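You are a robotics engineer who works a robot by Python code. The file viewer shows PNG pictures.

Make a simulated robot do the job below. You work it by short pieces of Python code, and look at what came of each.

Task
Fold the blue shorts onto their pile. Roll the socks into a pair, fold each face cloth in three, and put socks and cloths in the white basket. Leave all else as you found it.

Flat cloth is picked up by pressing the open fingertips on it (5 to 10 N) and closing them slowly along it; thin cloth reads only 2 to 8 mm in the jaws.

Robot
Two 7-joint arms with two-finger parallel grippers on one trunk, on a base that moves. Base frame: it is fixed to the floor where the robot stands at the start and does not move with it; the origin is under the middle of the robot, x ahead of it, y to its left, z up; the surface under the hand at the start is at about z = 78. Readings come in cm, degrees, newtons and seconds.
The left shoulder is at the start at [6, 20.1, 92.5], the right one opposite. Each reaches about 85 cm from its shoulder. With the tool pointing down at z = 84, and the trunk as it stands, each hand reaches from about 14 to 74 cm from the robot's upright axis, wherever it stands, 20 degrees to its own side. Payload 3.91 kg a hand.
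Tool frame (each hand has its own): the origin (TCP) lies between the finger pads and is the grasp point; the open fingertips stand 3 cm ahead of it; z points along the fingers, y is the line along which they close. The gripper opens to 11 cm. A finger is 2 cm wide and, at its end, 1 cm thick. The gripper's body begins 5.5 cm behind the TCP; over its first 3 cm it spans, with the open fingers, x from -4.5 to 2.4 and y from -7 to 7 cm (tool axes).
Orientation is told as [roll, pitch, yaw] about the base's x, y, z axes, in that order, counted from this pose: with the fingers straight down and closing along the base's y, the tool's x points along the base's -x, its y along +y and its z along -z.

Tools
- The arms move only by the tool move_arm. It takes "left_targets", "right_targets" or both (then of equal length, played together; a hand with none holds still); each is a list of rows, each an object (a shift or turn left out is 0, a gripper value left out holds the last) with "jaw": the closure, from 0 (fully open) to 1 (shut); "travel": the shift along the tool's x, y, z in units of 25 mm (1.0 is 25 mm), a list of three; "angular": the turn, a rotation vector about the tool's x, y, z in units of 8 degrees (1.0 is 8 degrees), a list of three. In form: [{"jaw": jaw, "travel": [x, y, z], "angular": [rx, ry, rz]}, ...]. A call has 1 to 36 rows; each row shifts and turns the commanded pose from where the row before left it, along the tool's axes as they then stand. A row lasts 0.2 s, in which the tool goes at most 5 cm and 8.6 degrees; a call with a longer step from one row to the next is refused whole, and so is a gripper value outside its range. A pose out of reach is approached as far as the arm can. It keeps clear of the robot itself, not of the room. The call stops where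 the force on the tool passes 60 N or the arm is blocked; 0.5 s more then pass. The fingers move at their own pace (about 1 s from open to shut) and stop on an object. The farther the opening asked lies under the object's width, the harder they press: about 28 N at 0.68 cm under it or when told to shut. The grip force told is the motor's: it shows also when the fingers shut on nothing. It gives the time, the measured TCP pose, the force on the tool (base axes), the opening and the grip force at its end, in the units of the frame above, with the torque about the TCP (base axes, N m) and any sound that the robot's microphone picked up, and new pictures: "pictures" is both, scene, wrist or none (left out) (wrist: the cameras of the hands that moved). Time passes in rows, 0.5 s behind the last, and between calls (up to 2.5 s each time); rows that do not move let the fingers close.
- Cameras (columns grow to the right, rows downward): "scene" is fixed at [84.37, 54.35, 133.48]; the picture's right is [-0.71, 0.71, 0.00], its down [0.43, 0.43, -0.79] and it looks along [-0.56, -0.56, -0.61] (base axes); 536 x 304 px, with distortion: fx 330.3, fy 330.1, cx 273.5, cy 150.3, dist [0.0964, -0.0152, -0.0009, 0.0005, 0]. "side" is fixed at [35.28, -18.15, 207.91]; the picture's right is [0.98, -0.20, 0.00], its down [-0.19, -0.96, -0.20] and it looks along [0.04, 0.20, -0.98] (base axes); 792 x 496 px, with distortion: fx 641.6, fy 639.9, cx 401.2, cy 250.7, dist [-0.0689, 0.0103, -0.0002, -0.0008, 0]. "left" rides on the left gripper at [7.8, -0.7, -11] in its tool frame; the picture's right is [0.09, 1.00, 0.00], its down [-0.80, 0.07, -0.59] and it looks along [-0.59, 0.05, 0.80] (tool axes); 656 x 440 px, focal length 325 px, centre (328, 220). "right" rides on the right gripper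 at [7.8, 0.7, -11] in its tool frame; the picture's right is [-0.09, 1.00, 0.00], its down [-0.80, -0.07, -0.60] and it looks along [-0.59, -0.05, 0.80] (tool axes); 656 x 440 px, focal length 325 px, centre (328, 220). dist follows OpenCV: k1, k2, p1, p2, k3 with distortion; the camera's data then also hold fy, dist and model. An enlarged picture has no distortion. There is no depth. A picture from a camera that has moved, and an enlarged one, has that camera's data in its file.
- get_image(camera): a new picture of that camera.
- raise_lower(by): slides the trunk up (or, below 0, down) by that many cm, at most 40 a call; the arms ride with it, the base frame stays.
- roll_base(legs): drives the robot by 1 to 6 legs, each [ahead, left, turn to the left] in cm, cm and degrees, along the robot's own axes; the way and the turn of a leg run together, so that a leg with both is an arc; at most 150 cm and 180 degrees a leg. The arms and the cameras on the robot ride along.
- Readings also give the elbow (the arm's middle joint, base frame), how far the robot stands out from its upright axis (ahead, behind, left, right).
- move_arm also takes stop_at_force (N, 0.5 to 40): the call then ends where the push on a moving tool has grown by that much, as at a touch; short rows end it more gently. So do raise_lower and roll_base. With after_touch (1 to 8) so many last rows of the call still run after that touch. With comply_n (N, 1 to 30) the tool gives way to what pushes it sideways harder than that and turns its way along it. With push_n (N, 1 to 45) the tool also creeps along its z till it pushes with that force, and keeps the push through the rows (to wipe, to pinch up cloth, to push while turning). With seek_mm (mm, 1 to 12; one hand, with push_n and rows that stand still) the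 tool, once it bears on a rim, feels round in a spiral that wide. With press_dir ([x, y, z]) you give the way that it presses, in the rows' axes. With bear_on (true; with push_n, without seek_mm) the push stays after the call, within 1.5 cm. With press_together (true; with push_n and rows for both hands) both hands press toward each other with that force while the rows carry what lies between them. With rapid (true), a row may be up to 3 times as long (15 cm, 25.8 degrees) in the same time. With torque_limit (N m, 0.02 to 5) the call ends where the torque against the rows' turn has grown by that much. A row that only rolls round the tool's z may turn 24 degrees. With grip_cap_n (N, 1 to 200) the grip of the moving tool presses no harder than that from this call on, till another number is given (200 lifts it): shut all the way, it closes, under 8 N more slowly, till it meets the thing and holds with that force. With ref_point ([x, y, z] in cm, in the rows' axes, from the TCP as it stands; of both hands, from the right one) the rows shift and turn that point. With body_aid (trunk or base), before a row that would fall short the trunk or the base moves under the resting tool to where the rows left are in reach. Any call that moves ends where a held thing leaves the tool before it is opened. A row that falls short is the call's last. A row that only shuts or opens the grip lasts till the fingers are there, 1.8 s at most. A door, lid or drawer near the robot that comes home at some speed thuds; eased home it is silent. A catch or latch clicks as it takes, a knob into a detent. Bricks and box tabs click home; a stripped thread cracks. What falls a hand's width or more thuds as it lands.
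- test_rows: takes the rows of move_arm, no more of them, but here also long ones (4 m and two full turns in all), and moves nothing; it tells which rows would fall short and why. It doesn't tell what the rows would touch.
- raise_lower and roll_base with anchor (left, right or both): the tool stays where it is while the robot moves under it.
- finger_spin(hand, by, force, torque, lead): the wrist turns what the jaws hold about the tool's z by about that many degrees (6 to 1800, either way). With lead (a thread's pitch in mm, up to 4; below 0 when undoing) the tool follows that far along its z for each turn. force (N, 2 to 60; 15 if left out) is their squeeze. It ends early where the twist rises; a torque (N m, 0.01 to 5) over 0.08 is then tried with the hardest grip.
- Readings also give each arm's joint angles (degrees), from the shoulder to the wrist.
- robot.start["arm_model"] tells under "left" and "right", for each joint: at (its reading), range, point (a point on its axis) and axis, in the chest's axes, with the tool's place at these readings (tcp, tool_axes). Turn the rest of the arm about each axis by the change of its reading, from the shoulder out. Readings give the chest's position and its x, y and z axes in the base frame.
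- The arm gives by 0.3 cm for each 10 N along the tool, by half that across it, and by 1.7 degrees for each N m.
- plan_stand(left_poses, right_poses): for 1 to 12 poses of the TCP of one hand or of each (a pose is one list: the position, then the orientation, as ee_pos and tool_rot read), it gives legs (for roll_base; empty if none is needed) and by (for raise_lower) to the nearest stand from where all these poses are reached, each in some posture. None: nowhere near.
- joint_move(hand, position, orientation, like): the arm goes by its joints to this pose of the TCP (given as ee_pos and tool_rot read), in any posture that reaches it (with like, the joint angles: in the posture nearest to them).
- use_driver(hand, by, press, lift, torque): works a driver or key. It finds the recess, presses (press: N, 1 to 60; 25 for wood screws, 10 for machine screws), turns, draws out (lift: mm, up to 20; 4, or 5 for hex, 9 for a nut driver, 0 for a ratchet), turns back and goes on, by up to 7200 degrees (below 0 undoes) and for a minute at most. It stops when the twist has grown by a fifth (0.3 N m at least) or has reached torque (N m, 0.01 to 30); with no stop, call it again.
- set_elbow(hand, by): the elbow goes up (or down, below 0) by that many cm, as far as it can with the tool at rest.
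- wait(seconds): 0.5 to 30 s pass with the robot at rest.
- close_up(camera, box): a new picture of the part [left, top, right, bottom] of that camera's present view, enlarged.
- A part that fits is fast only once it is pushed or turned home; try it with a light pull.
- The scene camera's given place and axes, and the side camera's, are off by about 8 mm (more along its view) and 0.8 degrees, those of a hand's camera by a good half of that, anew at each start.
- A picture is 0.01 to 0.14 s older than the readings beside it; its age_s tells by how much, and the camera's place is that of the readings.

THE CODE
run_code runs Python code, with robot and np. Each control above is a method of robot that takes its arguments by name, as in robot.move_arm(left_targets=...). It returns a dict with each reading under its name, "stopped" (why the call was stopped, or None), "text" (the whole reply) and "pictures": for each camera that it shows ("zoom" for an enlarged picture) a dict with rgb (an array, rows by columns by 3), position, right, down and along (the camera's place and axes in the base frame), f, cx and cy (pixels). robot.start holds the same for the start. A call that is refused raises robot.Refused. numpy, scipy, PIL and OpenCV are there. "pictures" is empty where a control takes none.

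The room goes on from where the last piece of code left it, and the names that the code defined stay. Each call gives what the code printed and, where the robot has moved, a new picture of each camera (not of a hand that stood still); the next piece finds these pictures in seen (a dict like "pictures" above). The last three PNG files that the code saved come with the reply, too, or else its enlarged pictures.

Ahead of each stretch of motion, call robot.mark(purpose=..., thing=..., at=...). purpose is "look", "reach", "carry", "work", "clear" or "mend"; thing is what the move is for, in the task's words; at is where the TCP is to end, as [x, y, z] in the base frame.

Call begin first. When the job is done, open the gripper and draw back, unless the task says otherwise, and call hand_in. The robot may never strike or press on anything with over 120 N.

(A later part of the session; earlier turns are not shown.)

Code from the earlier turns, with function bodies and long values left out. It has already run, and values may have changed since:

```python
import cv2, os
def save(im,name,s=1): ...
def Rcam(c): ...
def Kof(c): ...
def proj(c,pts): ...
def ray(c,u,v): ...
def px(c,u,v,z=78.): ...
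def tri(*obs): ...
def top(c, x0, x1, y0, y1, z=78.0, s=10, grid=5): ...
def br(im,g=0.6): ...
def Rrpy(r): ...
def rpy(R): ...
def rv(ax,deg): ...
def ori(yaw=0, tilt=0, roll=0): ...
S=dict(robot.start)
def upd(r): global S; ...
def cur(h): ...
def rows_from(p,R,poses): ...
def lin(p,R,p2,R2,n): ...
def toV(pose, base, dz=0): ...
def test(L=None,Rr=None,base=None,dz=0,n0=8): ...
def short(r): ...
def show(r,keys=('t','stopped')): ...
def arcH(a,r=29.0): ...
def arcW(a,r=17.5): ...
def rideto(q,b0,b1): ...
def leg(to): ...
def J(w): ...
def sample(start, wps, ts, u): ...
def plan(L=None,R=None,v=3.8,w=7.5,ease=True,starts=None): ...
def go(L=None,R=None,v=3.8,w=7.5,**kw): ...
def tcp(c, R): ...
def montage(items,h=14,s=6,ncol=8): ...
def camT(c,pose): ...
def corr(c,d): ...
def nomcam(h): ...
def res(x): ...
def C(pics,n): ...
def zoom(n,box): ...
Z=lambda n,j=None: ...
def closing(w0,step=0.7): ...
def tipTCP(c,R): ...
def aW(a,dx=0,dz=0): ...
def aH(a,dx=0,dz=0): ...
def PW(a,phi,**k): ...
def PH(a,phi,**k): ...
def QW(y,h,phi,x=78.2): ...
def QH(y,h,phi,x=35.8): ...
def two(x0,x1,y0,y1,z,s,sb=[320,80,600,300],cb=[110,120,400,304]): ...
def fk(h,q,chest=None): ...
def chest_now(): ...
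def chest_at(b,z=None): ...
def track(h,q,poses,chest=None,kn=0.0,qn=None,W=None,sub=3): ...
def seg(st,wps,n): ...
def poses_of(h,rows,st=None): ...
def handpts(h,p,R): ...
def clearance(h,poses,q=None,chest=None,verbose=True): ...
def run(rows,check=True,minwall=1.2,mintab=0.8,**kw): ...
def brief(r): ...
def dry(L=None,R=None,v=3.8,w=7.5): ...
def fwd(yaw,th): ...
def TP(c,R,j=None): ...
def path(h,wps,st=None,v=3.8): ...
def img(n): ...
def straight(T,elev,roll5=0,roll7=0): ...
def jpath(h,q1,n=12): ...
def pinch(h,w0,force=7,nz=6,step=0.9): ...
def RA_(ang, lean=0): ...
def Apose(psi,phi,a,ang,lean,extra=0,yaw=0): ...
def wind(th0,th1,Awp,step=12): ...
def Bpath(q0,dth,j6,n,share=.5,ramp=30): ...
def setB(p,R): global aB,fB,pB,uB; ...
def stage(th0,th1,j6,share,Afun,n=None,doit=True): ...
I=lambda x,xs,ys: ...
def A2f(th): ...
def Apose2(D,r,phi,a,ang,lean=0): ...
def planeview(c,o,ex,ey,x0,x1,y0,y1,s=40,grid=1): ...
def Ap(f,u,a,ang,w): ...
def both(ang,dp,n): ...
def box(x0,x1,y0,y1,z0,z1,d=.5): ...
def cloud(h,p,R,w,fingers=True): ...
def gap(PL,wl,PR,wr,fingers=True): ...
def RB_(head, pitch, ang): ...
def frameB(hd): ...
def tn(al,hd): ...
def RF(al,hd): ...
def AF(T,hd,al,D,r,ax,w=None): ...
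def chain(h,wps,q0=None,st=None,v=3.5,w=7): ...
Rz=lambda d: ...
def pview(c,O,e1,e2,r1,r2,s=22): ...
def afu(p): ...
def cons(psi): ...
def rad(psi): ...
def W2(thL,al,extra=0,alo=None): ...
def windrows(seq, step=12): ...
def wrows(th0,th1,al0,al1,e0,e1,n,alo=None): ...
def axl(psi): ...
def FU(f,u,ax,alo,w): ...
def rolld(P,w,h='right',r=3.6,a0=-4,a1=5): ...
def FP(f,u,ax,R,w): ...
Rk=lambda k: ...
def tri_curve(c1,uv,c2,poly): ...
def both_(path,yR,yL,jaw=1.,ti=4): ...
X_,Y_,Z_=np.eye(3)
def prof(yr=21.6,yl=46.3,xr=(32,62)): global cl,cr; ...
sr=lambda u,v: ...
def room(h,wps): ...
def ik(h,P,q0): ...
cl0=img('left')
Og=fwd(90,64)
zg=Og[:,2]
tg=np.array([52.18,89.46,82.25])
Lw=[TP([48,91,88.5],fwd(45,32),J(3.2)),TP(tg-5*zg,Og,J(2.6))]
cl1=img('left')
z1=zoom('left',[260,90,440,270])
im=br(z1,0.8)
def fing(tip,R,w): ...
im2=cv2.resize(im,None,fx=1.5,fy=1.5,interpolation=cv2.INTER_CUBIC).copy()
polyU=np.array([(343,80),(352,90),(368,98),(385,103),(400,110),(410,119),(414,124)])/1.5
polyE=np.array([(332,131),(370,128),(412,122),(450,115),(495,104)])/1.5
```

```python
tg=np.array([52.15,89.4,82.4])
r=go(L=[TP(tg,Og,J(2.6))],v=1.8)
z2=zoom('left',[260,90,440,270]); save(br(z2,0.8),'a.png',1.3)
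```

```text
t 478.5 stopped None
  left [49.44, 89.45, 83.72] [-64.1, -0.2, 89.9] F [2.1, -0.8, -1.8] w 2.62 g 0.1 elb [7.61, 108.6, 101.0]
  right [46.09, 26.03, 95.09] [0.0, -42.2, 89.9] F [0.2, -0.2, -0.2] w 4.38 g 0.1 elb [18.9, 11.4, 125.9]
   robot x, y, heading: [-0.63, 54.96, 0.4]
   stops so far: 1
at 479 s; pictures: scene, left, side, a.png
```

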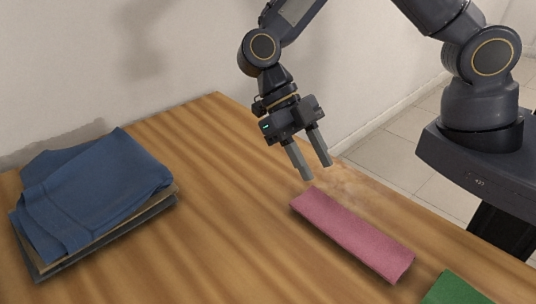

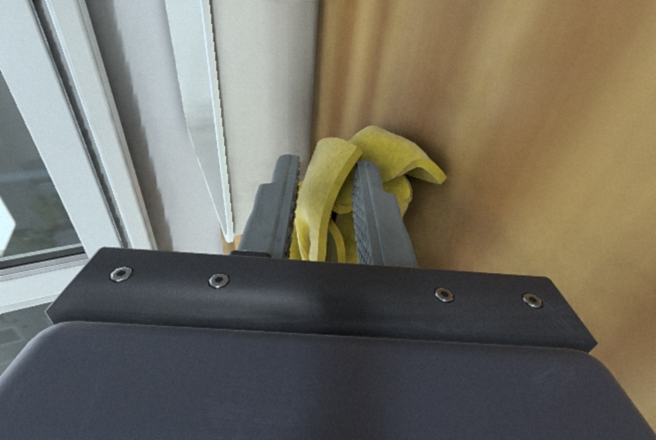

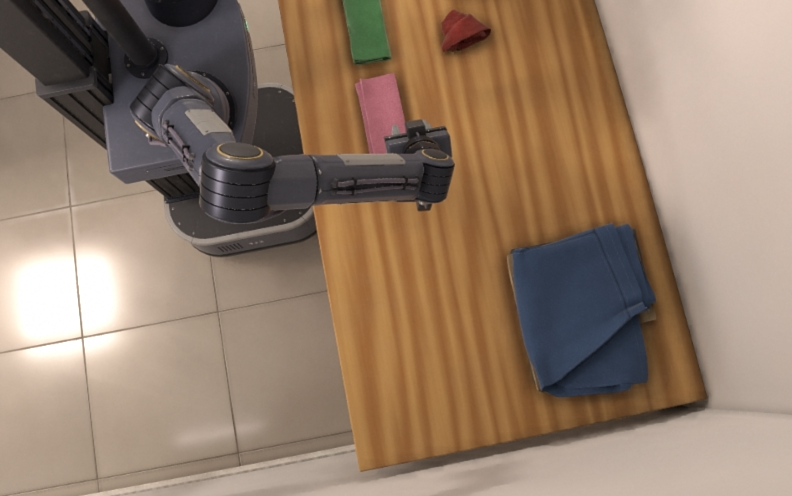

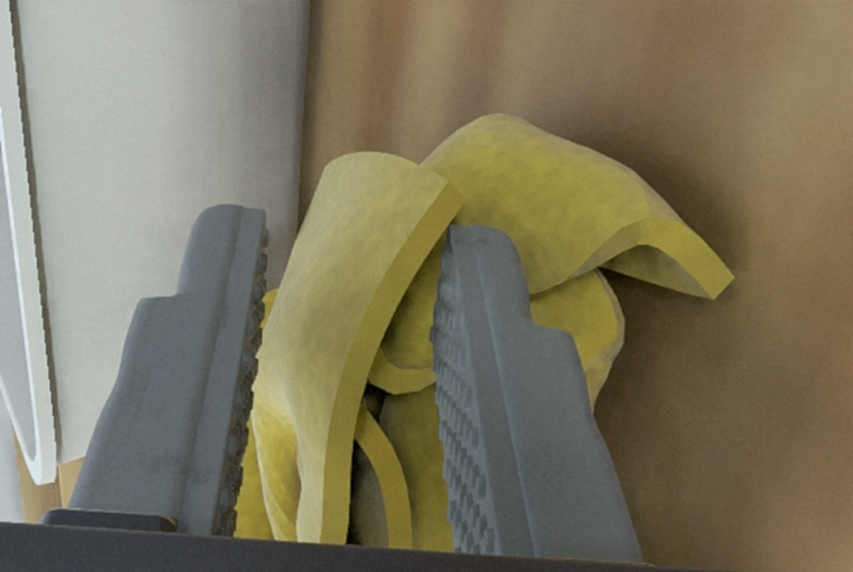

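```python
E1=np.array([[49.95,88.16,82.41],[49.88,88.8,83.03],[49.84,89.56,83.56],[49.83,90.43,83.9],[49.93,92.32,83.83],[49.94,94.42,83.61]])
im2=cv2.resize(br(z2,0.8),None,fx=1.5,fy=1.5,interpolation=cv2.INTER_CUBIC).copy()
for dx,col in((0,(255,0,0)),(1,(0,255,0)),(2,(0,0,255))):
    cv2.polylines(im2,[np.int32(proj(z2,E1+dx*zg)*1.5)],False,col,1)
for q in fing(tg,Og,2.6): cv2.polylines(im2,[np.int32(proj(z2,q)*1.5)],False,(255,255,255),1)
save(im2,'a.png')
```

```text
at 479 s; pictures: a.png
```

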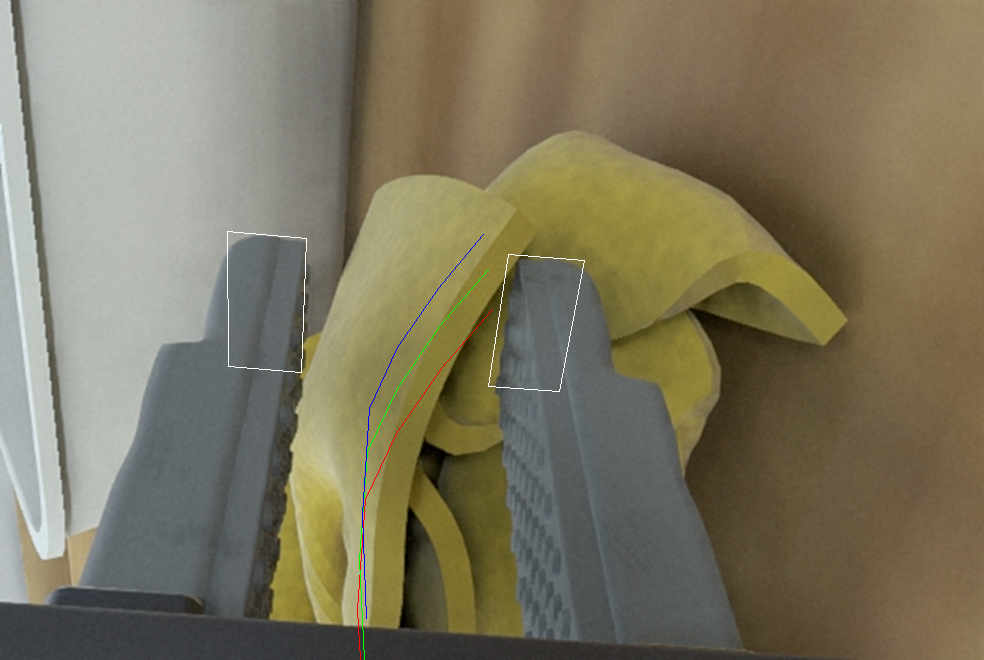

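```python
z3=zoom('left',[290,120,400,220]); save(br(z3,0.75),'a.png',1.5)
print(z3['f'],z1['f'],z3['rgb'].shape)
a=br(z1,0.75)[40:260,200:420]; save(a,'b.png',4)
```

```text
1429.1 793.9 (440, 656, 3)
at 479 s; pictures: a.png, b.png
```

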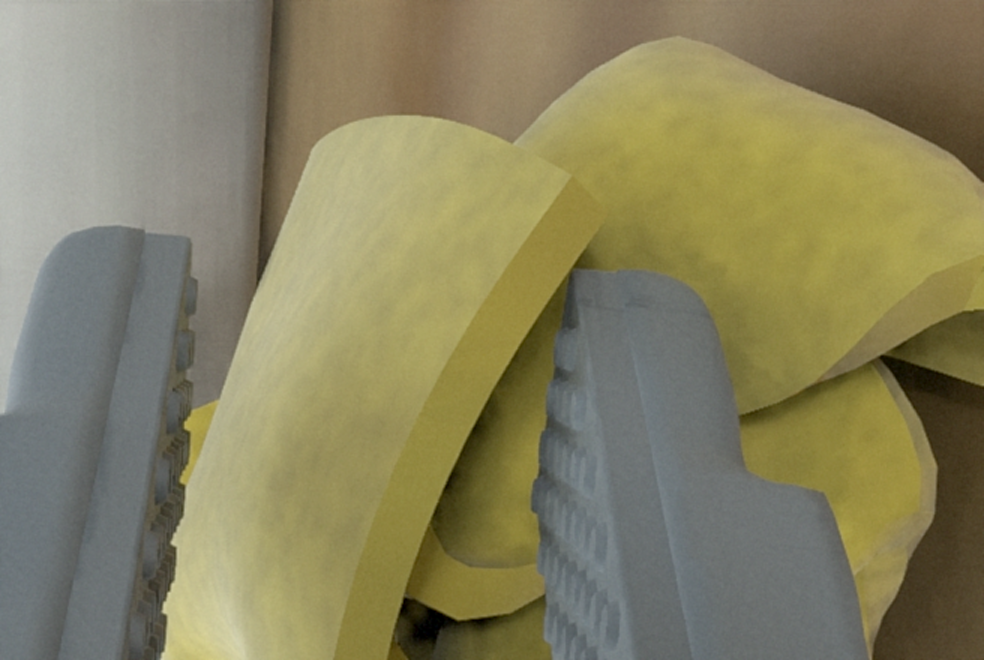

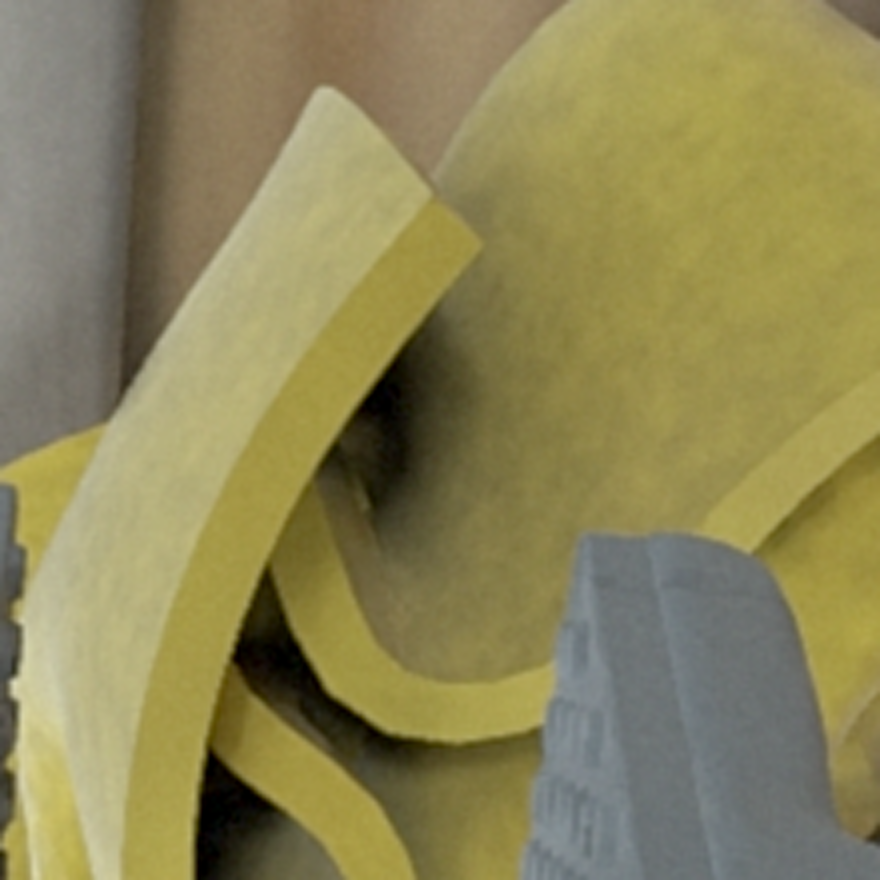

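```python
for a,b in [((731,259),(825,345)),((752,256),(847,321)),((677,268),(718,385)),((635,360),(690,460))]:
    print(px(z1,a[0]/1.5,a[1]/1.5,78.3),px(z2,b[0]/1.5,b[1]/1.5,78.3))
def atdepth(c,u,v,d):
    r=ray(c,u,v); return np.array(c['position'])+r*d/(r@np.array(c['along']))
p,R=cur('left')
for uv,wd in [((588,197),51),((520,285),52),((432,450),55),((380,600),58)]:
    for th in(0.385,0.42):
        q=atdepth(z3,uv[0]/1.5,uv[1]/1.5,th/(wd/2144)); print(uv,np.round(q,2),np.round(R.T@(q-p),2))
cl2=img('left')
save(np.hstack([top(cl1,44,66,82,100,z=78.3,s=24,grid=2),top(cl2,44,66,82,100,z=78.3,s=24,grid=2)]),'a.png')
```

```text
[48.33 89.75 78.3 ] [48.72 88.66 78.3 ]
[47.91 89.5  78.3 ] [48.52 88.22 78.3 ]
[49.5  90.48 78.3 ] [50.27 90.16 78.3 ]
[49.99 92.57 78.3 ] [50.41 91.54 78.3 ]
(588, 197) [52.37 88.35 80.49] [1.11 1.62 4.05]
(588, 197) [53.52 88.94 79.71] [0.51 1.82 5.42]
(520, 285) [51.98 88.79 81.23] [0.66 1.12 3.38]
(520, 285) [53.1  89.43 80.52] [0.03 1.28 4.69]
(432, 450) [50.94 89.39 82.44] [0.06 0.5  1.91]
(432, 450) [51.96 90.08 81.83] [-0.63  0.6   3.09]
(380, 600) [49.95 89.83 83.28] [-0.38  0.17  0.65]
(380, 600) [50.88 90.56 82.76] [-1.11  0.24  1.72]
at 479 s; pictures: a.png
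```

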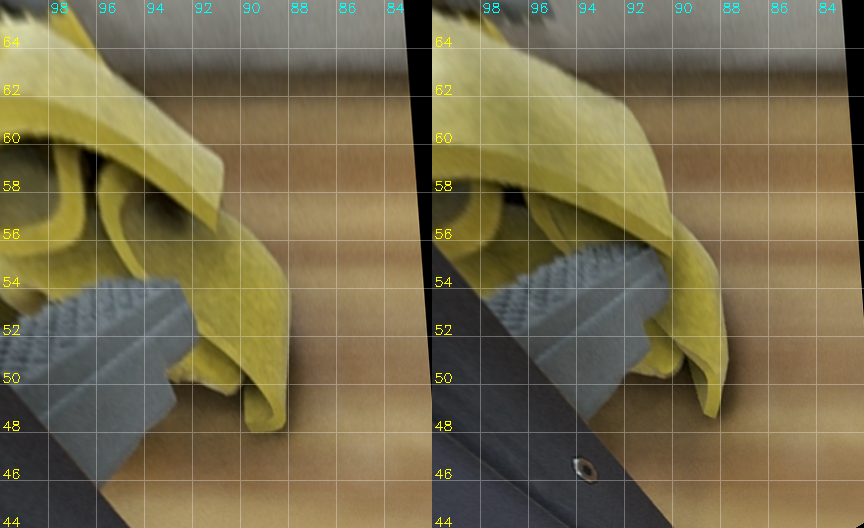

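```python
r=run({'left':Z(2,J(4.6))})
z4=zoom('left',[270,110,430,240]); save(br(z4,0.75),'a.png',1.5)
```

```text
t 479.7 stopped None
  left [49.38, 89.45, 83.66] [-64.1, -0.2, 89.9] F [2.5, -0.7, -1.2] w 4.62 g 0.1 elb [7.6, 108.6, 100.9]
  right [46.09, 26.03, 95.08] [0.0, -42.2, 89.9] F [0.2, 0.1, 0.0] w 4.38 g 0.1 elb [18.9, 11.4, 125.9]
   robot x, y, heading: [-0.62, 54.96, 0.4]
   stops so far: 1
at 480 s; pictures: scene, left, side, a.png
```

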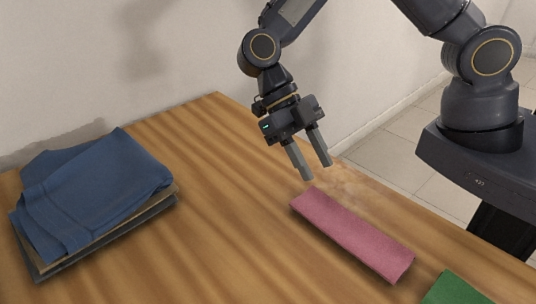

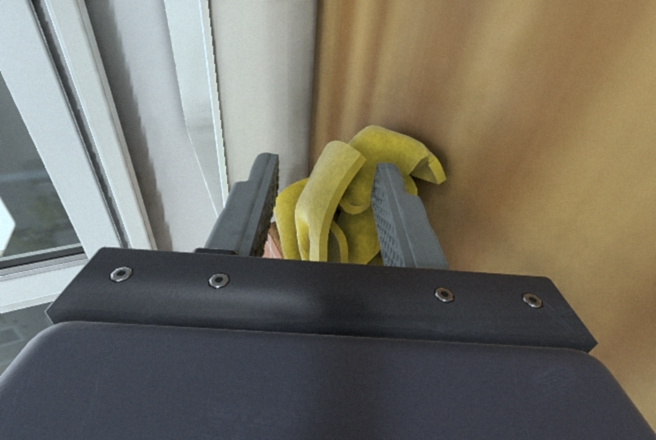

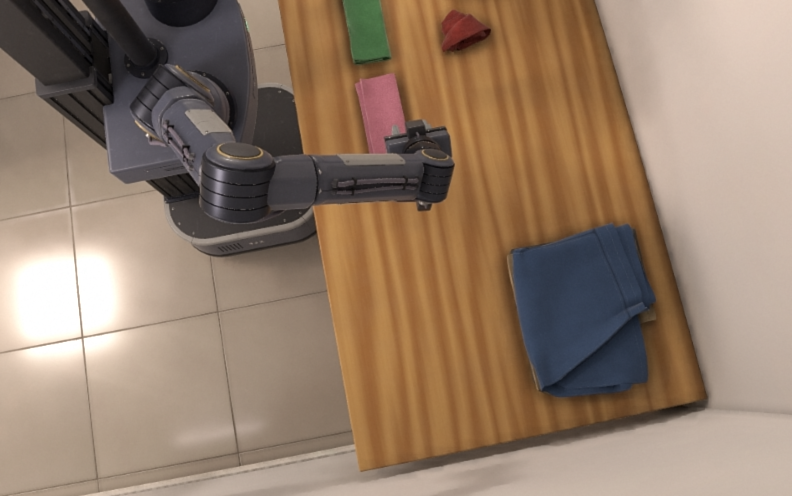

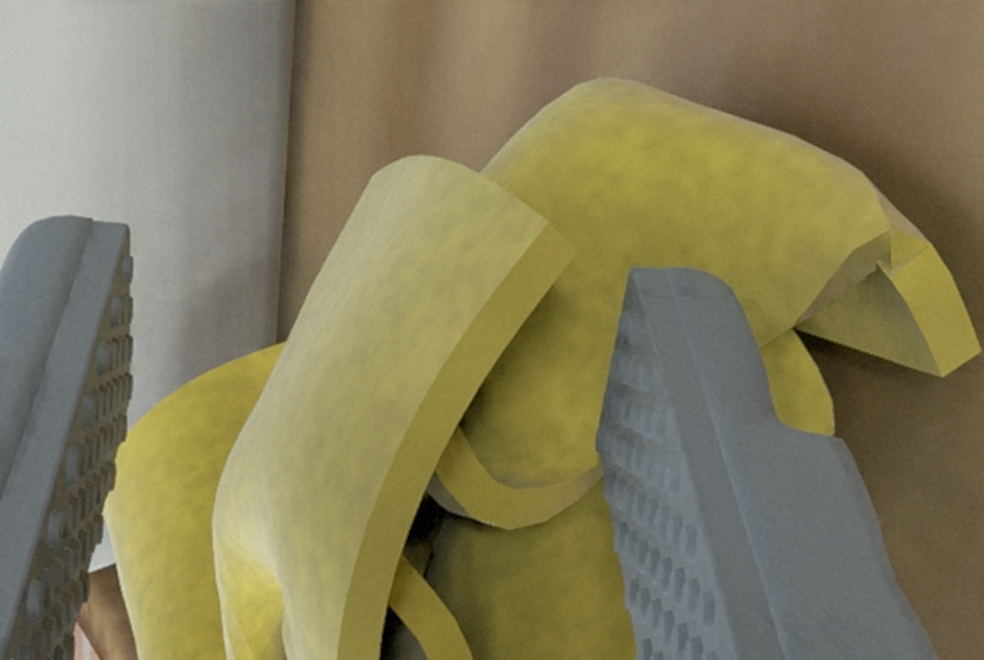

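```python
cr0=img('right'); uv=proj(cr0,[[51,88,82]])[0]; print(uv)
zr=zoom('right',[int(uv[0]-54),int(uv[1]-36),int(uv[0]+54),int(uv[1]+36)])
save(br(zr,0.7),'a.png',1.5)
save(pview(zr,[0,88,0],X_,Z_,(42,62),(90,76),45),'b.png')
```

```text
[326.02394745 216.57734583]
at 480 s; pictures: a.png, b.png
```

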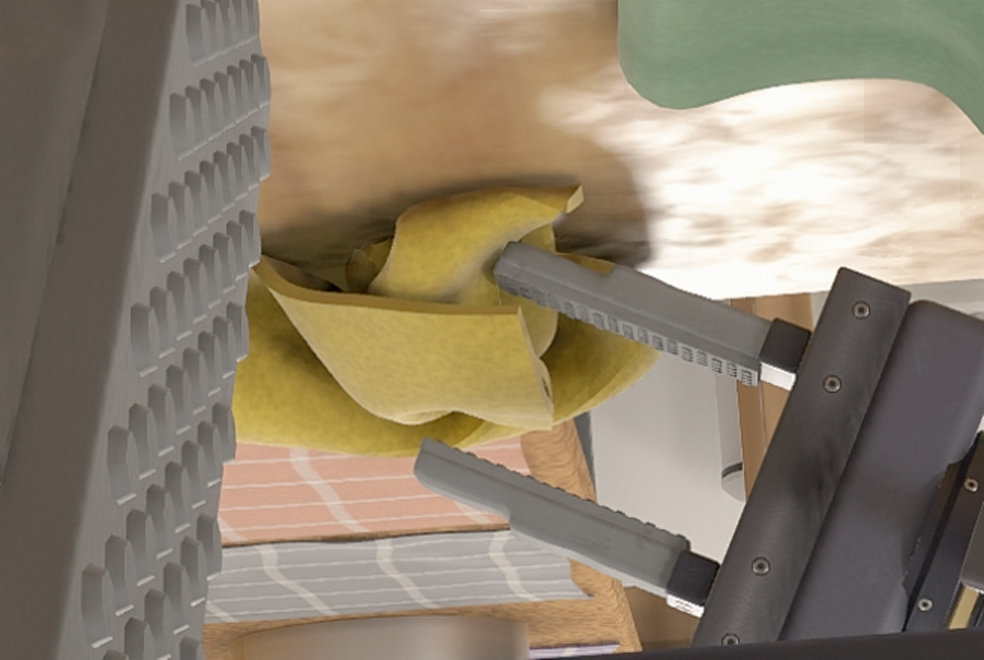

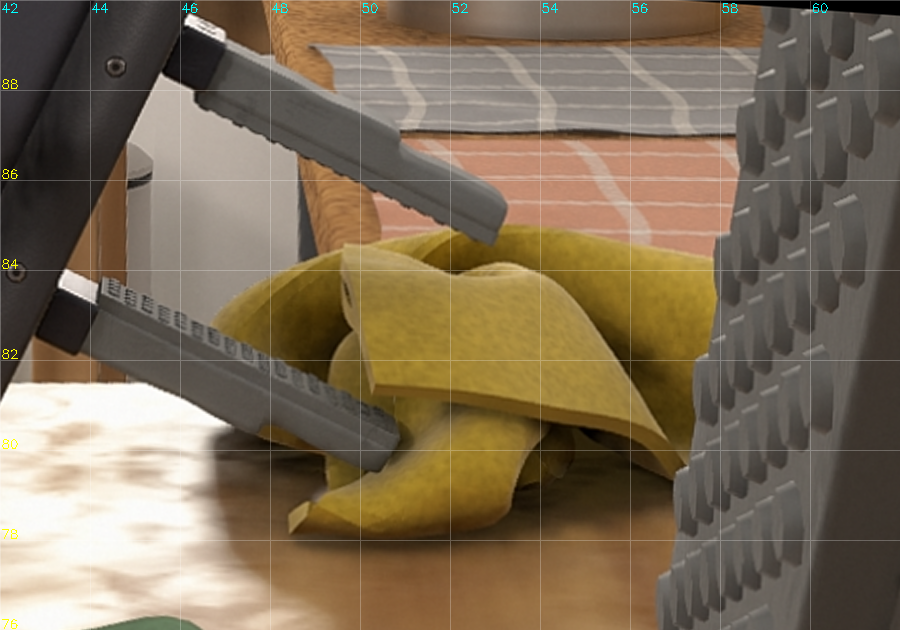

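```python
print(tri((z4,563/1.5,238/1.5),(zr,520/1.5,311/1.5)))
polyR=np.array([(520,311),(528,340),(538,370),(546,400),(552,425)])/1.5
for uv in [(563,238),(500,312),(445,400),(400,500),(370,600)]:
    q=tri_curve(z4,np.array(uv)/1.5,zr,polyR); print(uv,q,np.round(R.T@(q[0]-p),2))
print(tri((z4,635/1.5,268/1.5),(zr,494/1.5,275/1.5)), tg+Og@np.array([1,2.31,0]))
```

```text
(array([50.23, 87.67, 81.52]), [0.03, 0.03])
(563, 238) (array([50.2 , 87.64, 81.57]), 0.0) [1.82 1.6  1.62]
(500, 312) (array([50.09, 88.19, 82.16]), 0.01) [1.26 1.11 1.27]
(445, 400) (array([49.96, 88.88, 82.67]), 0.0) [0.57 0.72 0.93]
(400, 500) (array([49.89, 89.78, 83.03]), 0.01) [-0.33  0.43  0.71]
(370, 600) (array([49.86, 90.8 , 83.24]), 0.01) [-1.35  0.25  0.59]
(array([50.87, 88.42, 80.28]), [0.02, 0.02]) [51.13736265 88.4        80.32378575]
at 480 s; pictures: none, as the robot has not moved
```

```python
tg2=np.array([52.4,88.6,82.2])
p,R=cur('left')
rows=rows_from(p,R,[TP(tg+(tg2-tg)*0.3,Og,J(3.7)),TP(tg+(tg2-tg)*0.7,Og,J(2.9)),TP(tg2,Og,J(2.2))])+Z(1,J(1.6))+Z(2,1.0)
r=run({'left':rows},mintab=0.5)
zr=zoom('right',[int(326-54),int(216-36),int(326+54),int(216+36)])
save(pview(zr,[0,88,0],X_,Z_,(42,62),(90,76),45),'b.png')
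z4=zoom('left',[270,110,430,240]); save(br(z4,0.75),'a.png',1.2)
```

```text
t 481.6 stopped None
  left [49.75, 88.58, 83.59] [-63.6, 0.1, 89.9] F [2.1, -0.8, -1.6] w 0.28 g 27.5 elb [8.6, 108.5, 100.8]
  right [46.09, 26.04, 95.09] [0.0, -42.2, 89.9] F [0.3, 0.1, 0.0] w 4.38 g 0.0 elb [18.8, 11.4, 125.9]
   robot x, y, heading: [-0.63, 54.96, 0.4]
   stops so far: 1
at 482 s; pictures: scene, left, side, b.png, a.png
```

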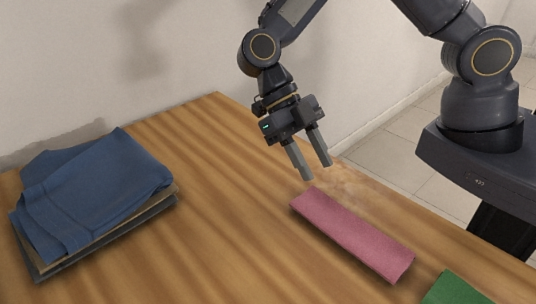

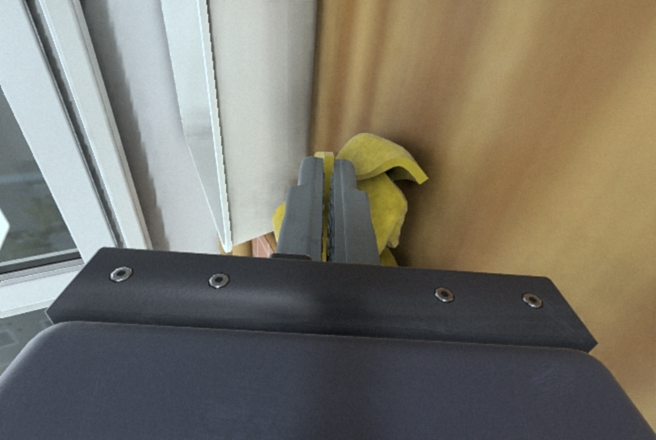

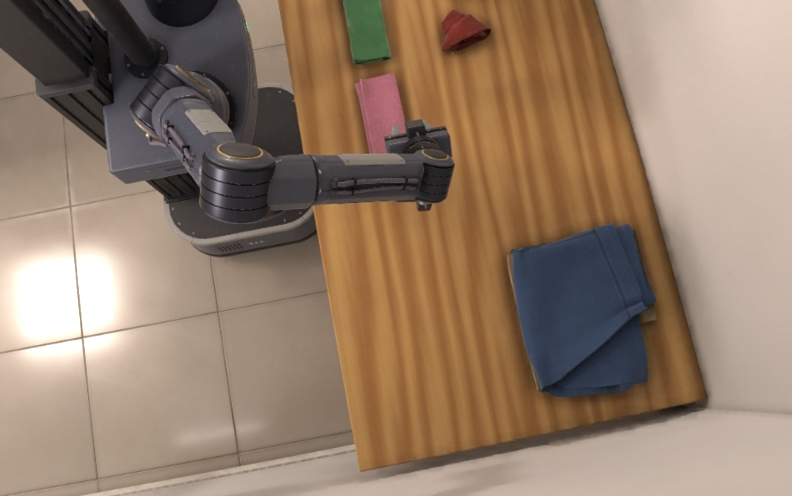

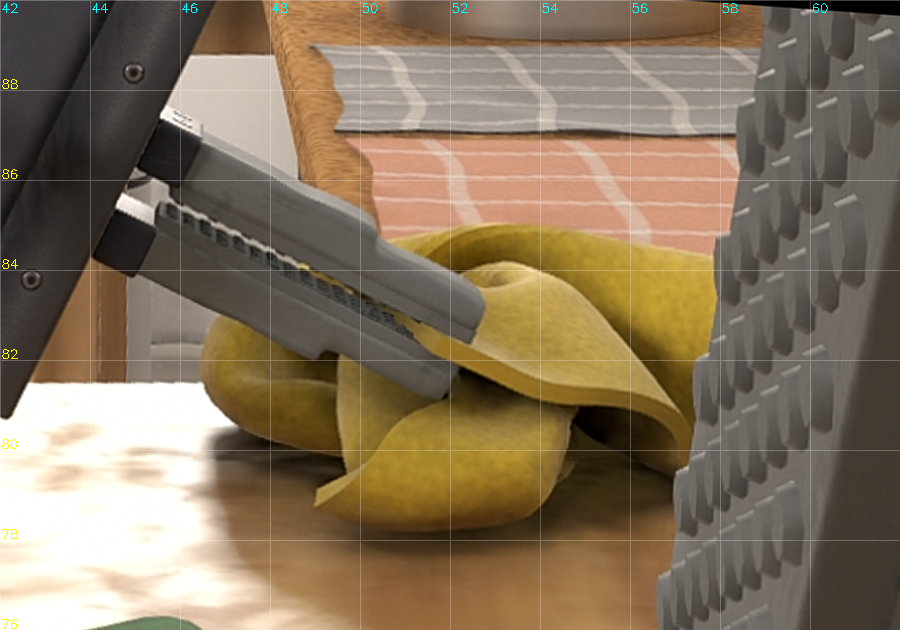

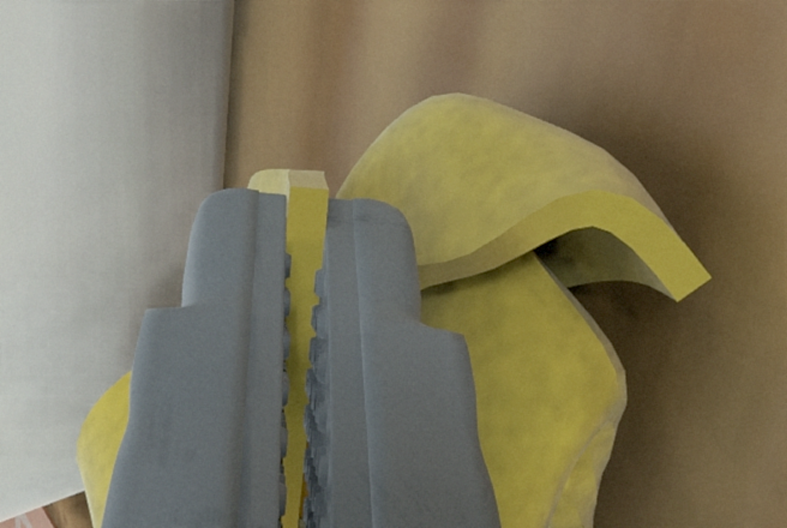

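```python
Lw=[TP([52,89.5,92],fwd(82,46),1.),TP([51,89,104],fwd(48,22),1.),TP([49.5,84,115.5],ori(-2,6),1.),TP([47.5,67,118.5],ori(-52,8),1.),TP([46,49,117],ori(-90,10),1.)]
dry(L=Lw); print(room('left',Lw)); print(len(plan(L=Lw)['left']))
```

```text
29 rows every row is in reach
  left wall 81.4 table 4.2 err 1.7 jointroom 0 q [  -9.   66.   99.   55.  103. -115. -172.] elb [ 36.   75.3 120.5]
(0.0, array([  -9.,   66.,   99.,   55.,  103., -115., -172.]), array([ 36.,  75., 120.]))
29
at 482 s; pictures: scene, side
```

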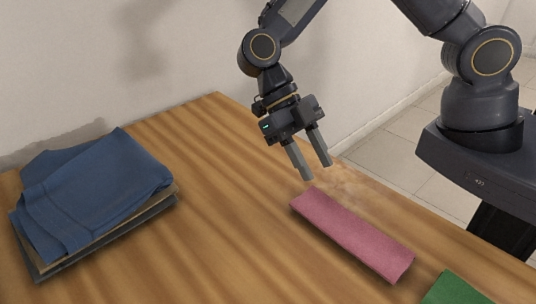

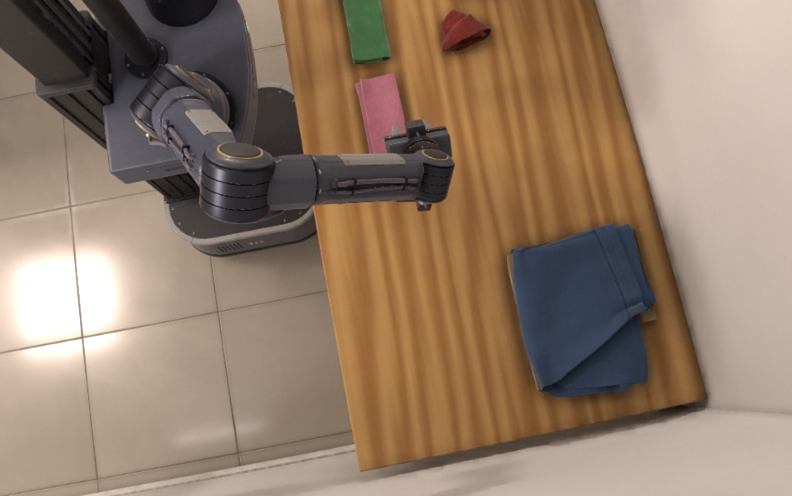

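```python
print(S['left_joint angles'])
def show(h,W):
    o,ps=chain(h,W)
    for i,(q,e,er) in enumerate(o):
        if i%2==0 or i==len(o)-1: print(i,np.round(q),np.round(e),round(er,2))
show('left',Lw)
Lw2=[TP([50,89.5,87],fwd(72,46),1.),TP([48.5,90,92],fwd(45,27),1.),TP([49,89,104],fwd(10,10),1.),TP([49,83,115.5],ori(-25,5),1.),TP([47.5,67,118.5],ori(-60,8),1.),TP([46,49,117],ori(-90,10),1.)]
show('left',Lw2)
```

```text
[84.5, 78.0, 64.9, 121.8, 3.7, -39.9, -7.9]
0 [ 83.  71.  65. 123.  12. -39.  -8.] [ 10. 109. 105.] 0.0
2 [ 73.  40.  62. 121.  47. -27. -16.] [ 12. 104. 123.] 0.0
4 [ 64.  23.  53. 114. 106. -20. -69.] [ 12.  97. 131.] 0.0
6 [ 69.  25.  68. 106. 124. -40. -97.] [ 11.  98. 130.] 0.0
8 [  64.   26.   71.   97.  128.  -58. -111.] [ 12.  98. 130.] 0.0
10 [  60.   27.   74.   89.  131.  -71. -126.] [ 13.  98. 129.] 0.0
12 [  54.   28.   75.   81.  131.  -84. -139.] [ 15.  97. 129.] 0.0
14 [  46.   30.   75.   73.  130.  -95. -150.] [ 17.  97. 129.] 0.0
16 [  38.   32.   75.   68.  128. -104. -161.] [ 20.  95. 129.] 0.0
18 [  35.   33.   77.   68.  128. -105. -170.] [ 21.  95. 129.] 0.0
20 [  30.   39.   86.   68.  123. -110. -172.] [ 24.  94. 127.] 0.0
22 [  22.   47.   95.   68.  115. -115. -172.] [ 29.  92. 124.] 0.69
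24 [  13.   53.   98.   66.  112. -115. -172.] [ 32.  88. 123.] 1.42
26 [   4.   58.   99.   63.  109. -115. -172.] [ 34.  83. 122.] 1.74
28 [  -6.   64.   99.   57.  105. -115. -172.] [ 36.  77. 121.] 1.54
29 [  -9.   66.   99.   55.  103. -115. -172.] [ 36.  75. 120.] 1.71
0 [ 84.  73.  64. 123.   8. -39.  -9.] [  9. 109. 104.] 0.0
2 [ 78.  53.  61. 124.  27. -33. -14.] [ 11. 107. 116.] 0.0
4 [ 67.  34.  49. 122.  48. -21. -27.] [ 13. 101. 126.] 0.0
6 [ 45.  22.  25. 118. 103. -10. -82.] [ 15.  94. 132.] 0.0
8 [  55.   23.   42.  113.  123.  -28. -112.] [ 13.  96. 131.] 0.0
10 [  58.   23.   52.  106.  133.  -43. -132.] [ 13.  96. 131.] 0.0
12 [  55.   23.   56.   96.  137.  -59. -147.] [ 13.  96. 131.] 0.0
14 [  50.   25.   59.   87.  137.  -75. -158.] [ 15.  96. 131.] 0.0
16 [  46.   25.   62.   79.  138.  -86. -171.] [ 16.  95. 131.] 0.0
18 [  43.   34.   79.   71.  127. -103. -172.] [ 20.  97. 127.] 0.0
20 [  36.   45.   95.   67.  115. -115. -172.] [ 25.  97. 123.] 0.42
22 [  28.   48.   99.   67.  113. -115. -172.] [ 28.  94. 123.] 1.6
24 [  18.   52.  100.   66.  112. -115. -172.] [ 31.  90. 122.] 1.96
26 [   8.   56.  100.   63.  110. -115. -172.] [ 34.  85. 122.] 2.09
28 [  -2.   61.   99.   59.  107. -115. -172.] [ 35.  80. 121.] 1.91
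30 [  -9.   66.   99.   55.  103. -115. -172.] [ 36.  75. 120.] 1.77
at 482 s; pictures: none, as the robot has not moved
```

```python
rows=plan(L=Lw)['left']
t=robot.test_rows(left_targets=rows); print(t)
# extra: is a further spin reachable at the end (tells the branch)?
for extra in (-60,60,120):
    k=int(abs(extra)/20)
    t=robot.test_rows(left_targets=rows+[dict(travel=[0,0,0],angular=[0,0,np.sign(extra)*2.5])]*k); print(extra,t['text'][:300])
```

```text
{'stopped': None, 'text': 'every row is in reach', 'every row is in reach': '', 'pictures': {}}
-60 every row is in reach
60 every row is in reach
120 every row is in reach
at 482 s; pictures: scene, side
```

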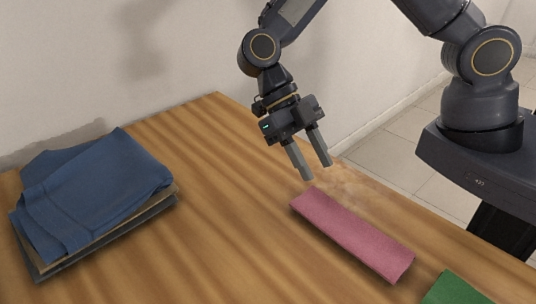

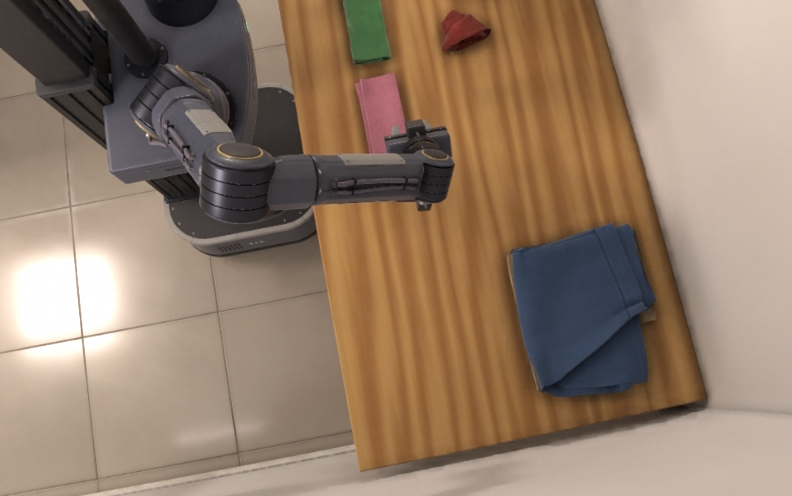

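```python
robot.mark(purpose='carry',thing='yellow face cloth',at=[46,49.5,120])
rows=plan(L=Lw)
r=upd(robot.move_arm(left_targets=rows['left'])); brief(r); print(S['left_joint angles'])
```

```text
t 489.7 stopped None
  left [45.82, 49.58, 119.81] [0.2, -9.9, -90.0] F [-0.3, 0.2, -0.2] w 0.28 g 26.6 elb [22.9, 74.1, 134.4]
  right [46.09, 25.93, 95.06] [0.0, -42.3, 89.9] F [0.2, 0.1, -0.1] w 4.38 g 0.1 elb [18.8, 11.4, 125.9]
   robot x, y, heading: [-0.63, 54.96, 0.4]
   stops so far: 1
[-32.2, 37.5, 14.0, 56.7, -15.9, 93.4, -46.3]
at 490 s; pictures: scene, left, side
```

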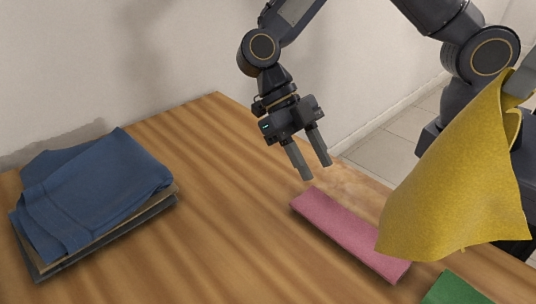

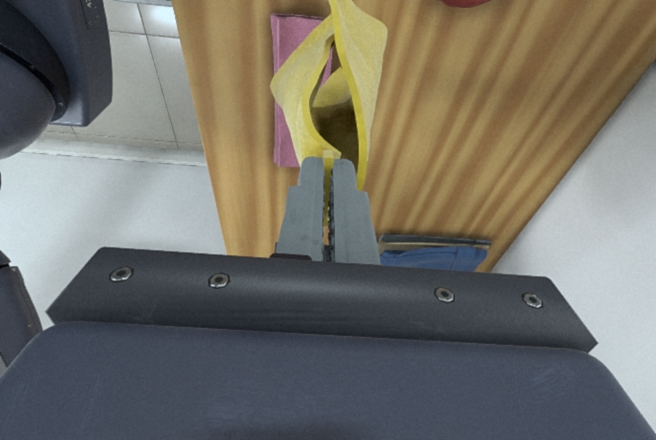

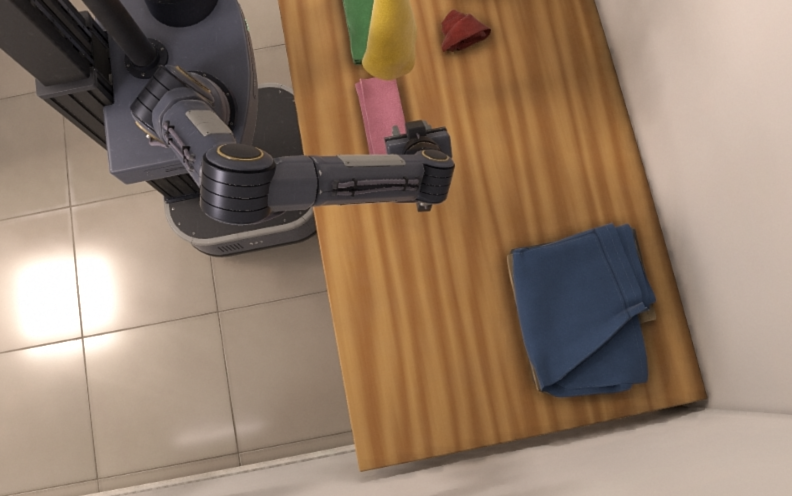

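```python
sc=zoom('scene',[330,50,536,304]); cr=img('right'); cl=img('left'); sd=zoom('side',[320,0,460,100])
save(br(sc,0.75),'a.png',2.2); save(br(cr,0.8),'b.png',1.5)
zl=zoom('left',[230,0,430,200]); save(br(zl,0.9),'c.png',1.5)
print(sc['rgb'].shape)
```

```text
(306, 536, 3)
at 493 s; pictures: a.png, b.png, c.png
```

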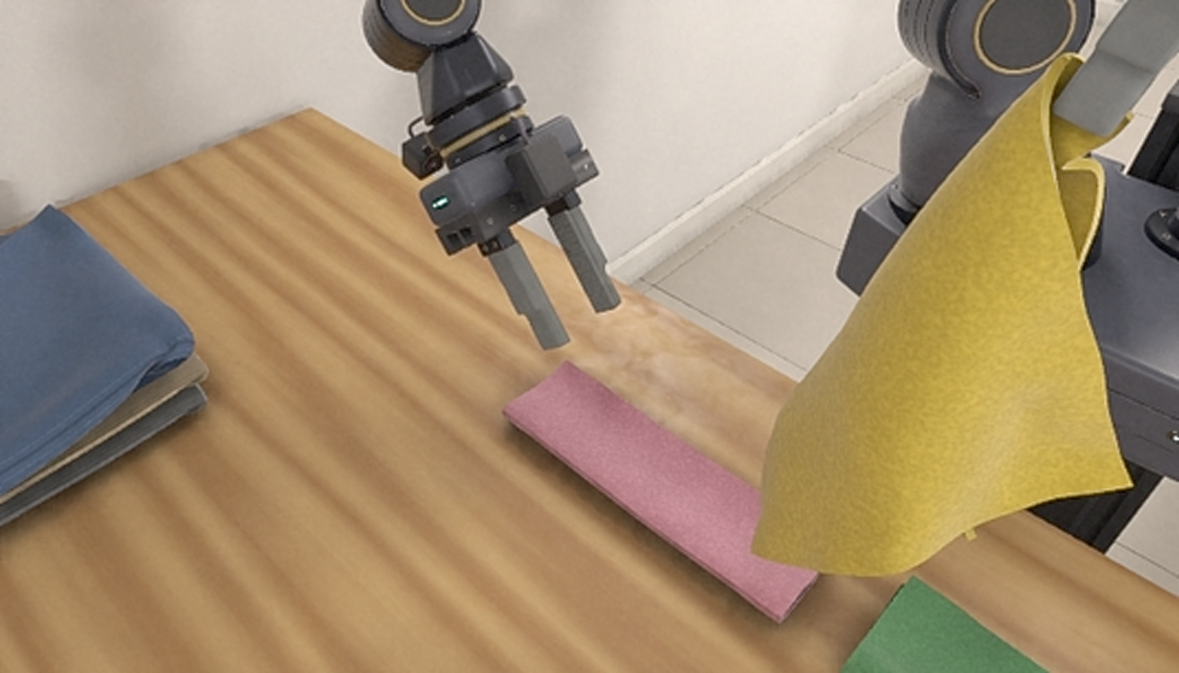

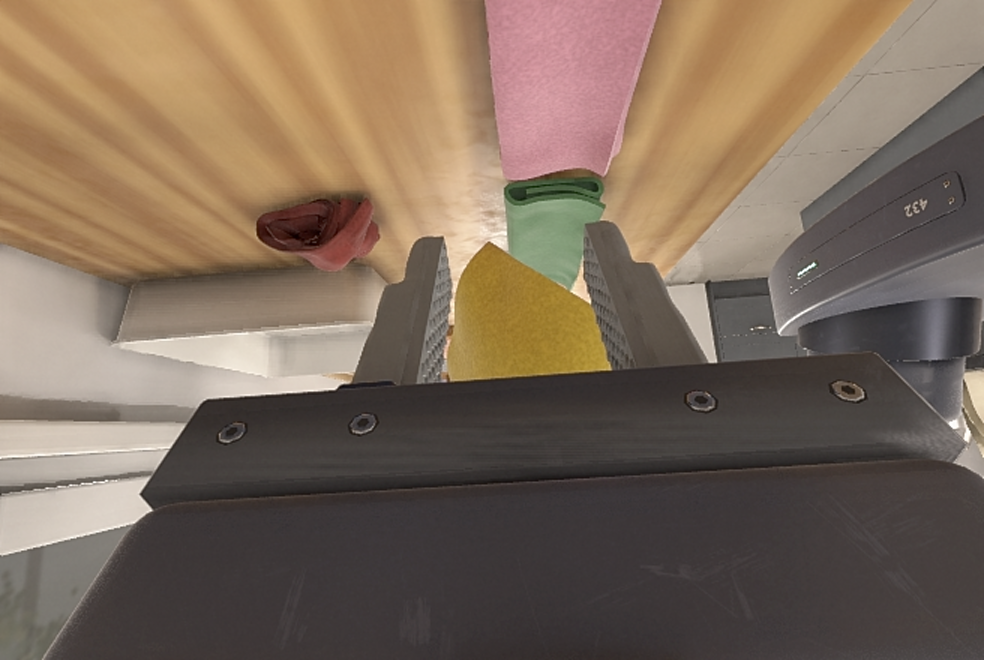

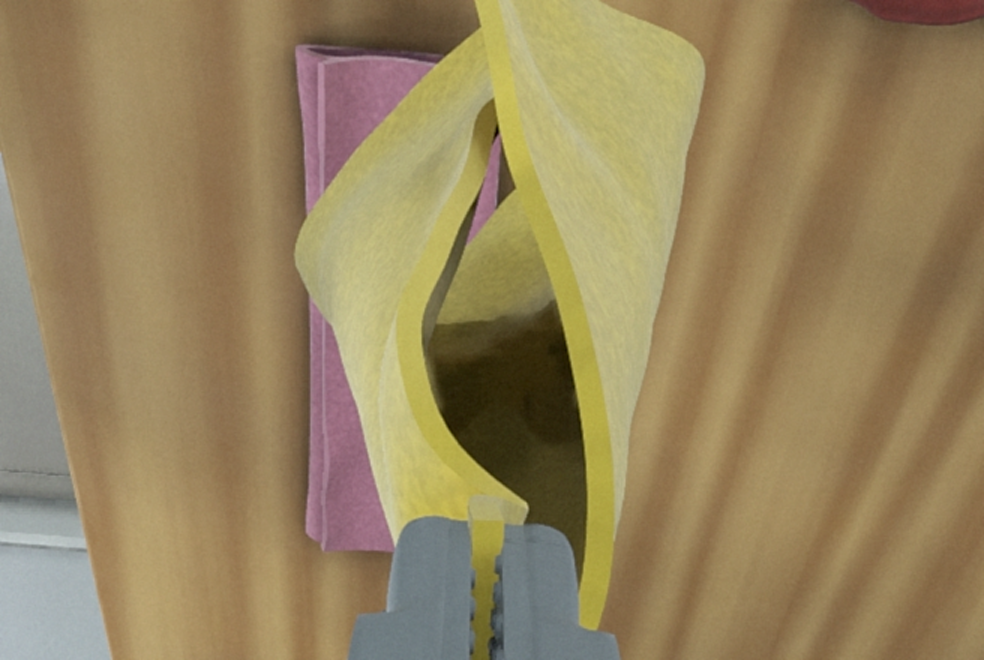

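```python
Lw=[TP([46,49,117],ori(-90,-45),1.)]
dry(L=Lw); print(room('left',Lw))
robot.mark(purpose='work',thing='yellow face cloth',at=[46,47,119])
r=go(L=Lw,w=7.5)
```

```text
9 rows left hand would fall short: row 6, 7, 8 (row 6: joint 6 at its end (1 is at the shoulder); short by 0.3 cm and 6.0 degrees; no clear posture reaches the last pose from here; it does with the base 0.0 cm ahead and -10.0 to the left; it does with the tool turned by [21.0, -15.0, -15.0] degrees about the base axes; with body_aid the robot looks for a place from which the rows are in reach)
  left wall 59.4 table 32.2 err 12.3 jointroom 0 q [-49.  86. -20.   2. -44. 115. -81.] elb [ 27.6  51.7 116.5]
(0.0, array([-49.,  86., -20.,   2., -44., 115., -81.]), array([ 28.,  52., 116.]))
NOT RUN: left hand would fall short: row 6, 7, 8 (row 6: joint 6 at its end (1 is at the shoulder); short by 0.3 cm and 6.0 degrees; no clear posture reaches the last pose from here; it does with the base 0.0 cm ahead and -10.0 to the left; it does with the tool turned by [21.0, -15.0, -15.0] degrees about the base axes; with body_aid the robot looks for a place from which the rows are in reach)
Traceback (most recent call last):
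  File "code194", line 4, in <module>
    r=go(L=Lw,w=7.5)
  File "code11", line 53, in go
    def go(L=None,R=None,v=3.8,w=7.5,**kw): return run(plan(L,R,v,w),**kw)
                                                   ~~~^^^^^^^^^^^^^^^^^^^^
  File "code27", line 27, in run
    if not t['text'].startswith('every'): print('NOT RUN:',t['text']); raise RuntimeError('reach')
                                                                       ^^^^^^^^^^^^^^^^^^^^^^^^^^^
RuntimeError: reach
at 493 s; pictures: scene, side
```

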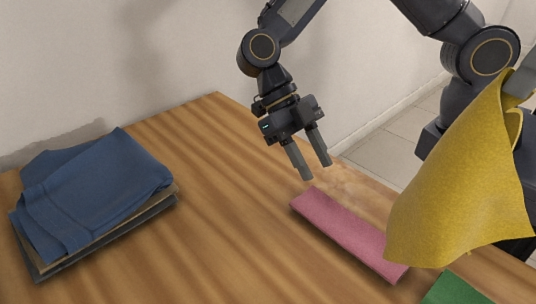

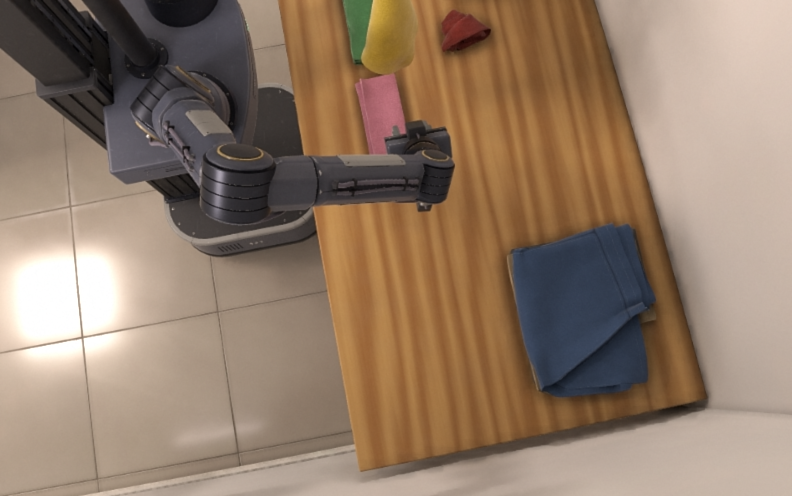

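```python
for y,yaw,ti in [(60,-90,-45),(64,-90,-45),(60,-105,-45),(63,-105,-50),(57,-110,-45)]:
    Lw=[TP([46,y,116.5],ori(yaw,ti),1.)]
    t=robot.test_rows(left_targets=plan(L=Lw)['left']); print(y,yaw,ti,t['text'][:120],room('left',Lw))
```

```text
60 -90 -45 every row is in reach (0.0, array([-52.,  51., -18.,  53., -40., 115., -61.]), array([ 22.,  63., 133.]))
64 -90 -45 every row is in reach (0.0, array([-45.,  44.,  -8.,  61., -47., 115., -58.]), array([ 22.,  68., 134.]))
60 -105 -45 every row is in reach (2.9113821639681987, array([-46.,  43.,   2.,  65., -53., 112., -62.]), array([ 22.,  68., 134.]))
63 -105 -50 every row is in reach (4.0000758982397855, array([-45.,  41.,   1.,  71., -57., 111., -62.]), array([ 21.,  69., 135.]))
57 -110 -45 every row is in reach (3.719764891106493, array([-48.,  45.,   3.,  63., -54., 111., -64.]), array([ 22.,  66., 134.]))
at 493 s; pictures: scene, side
```

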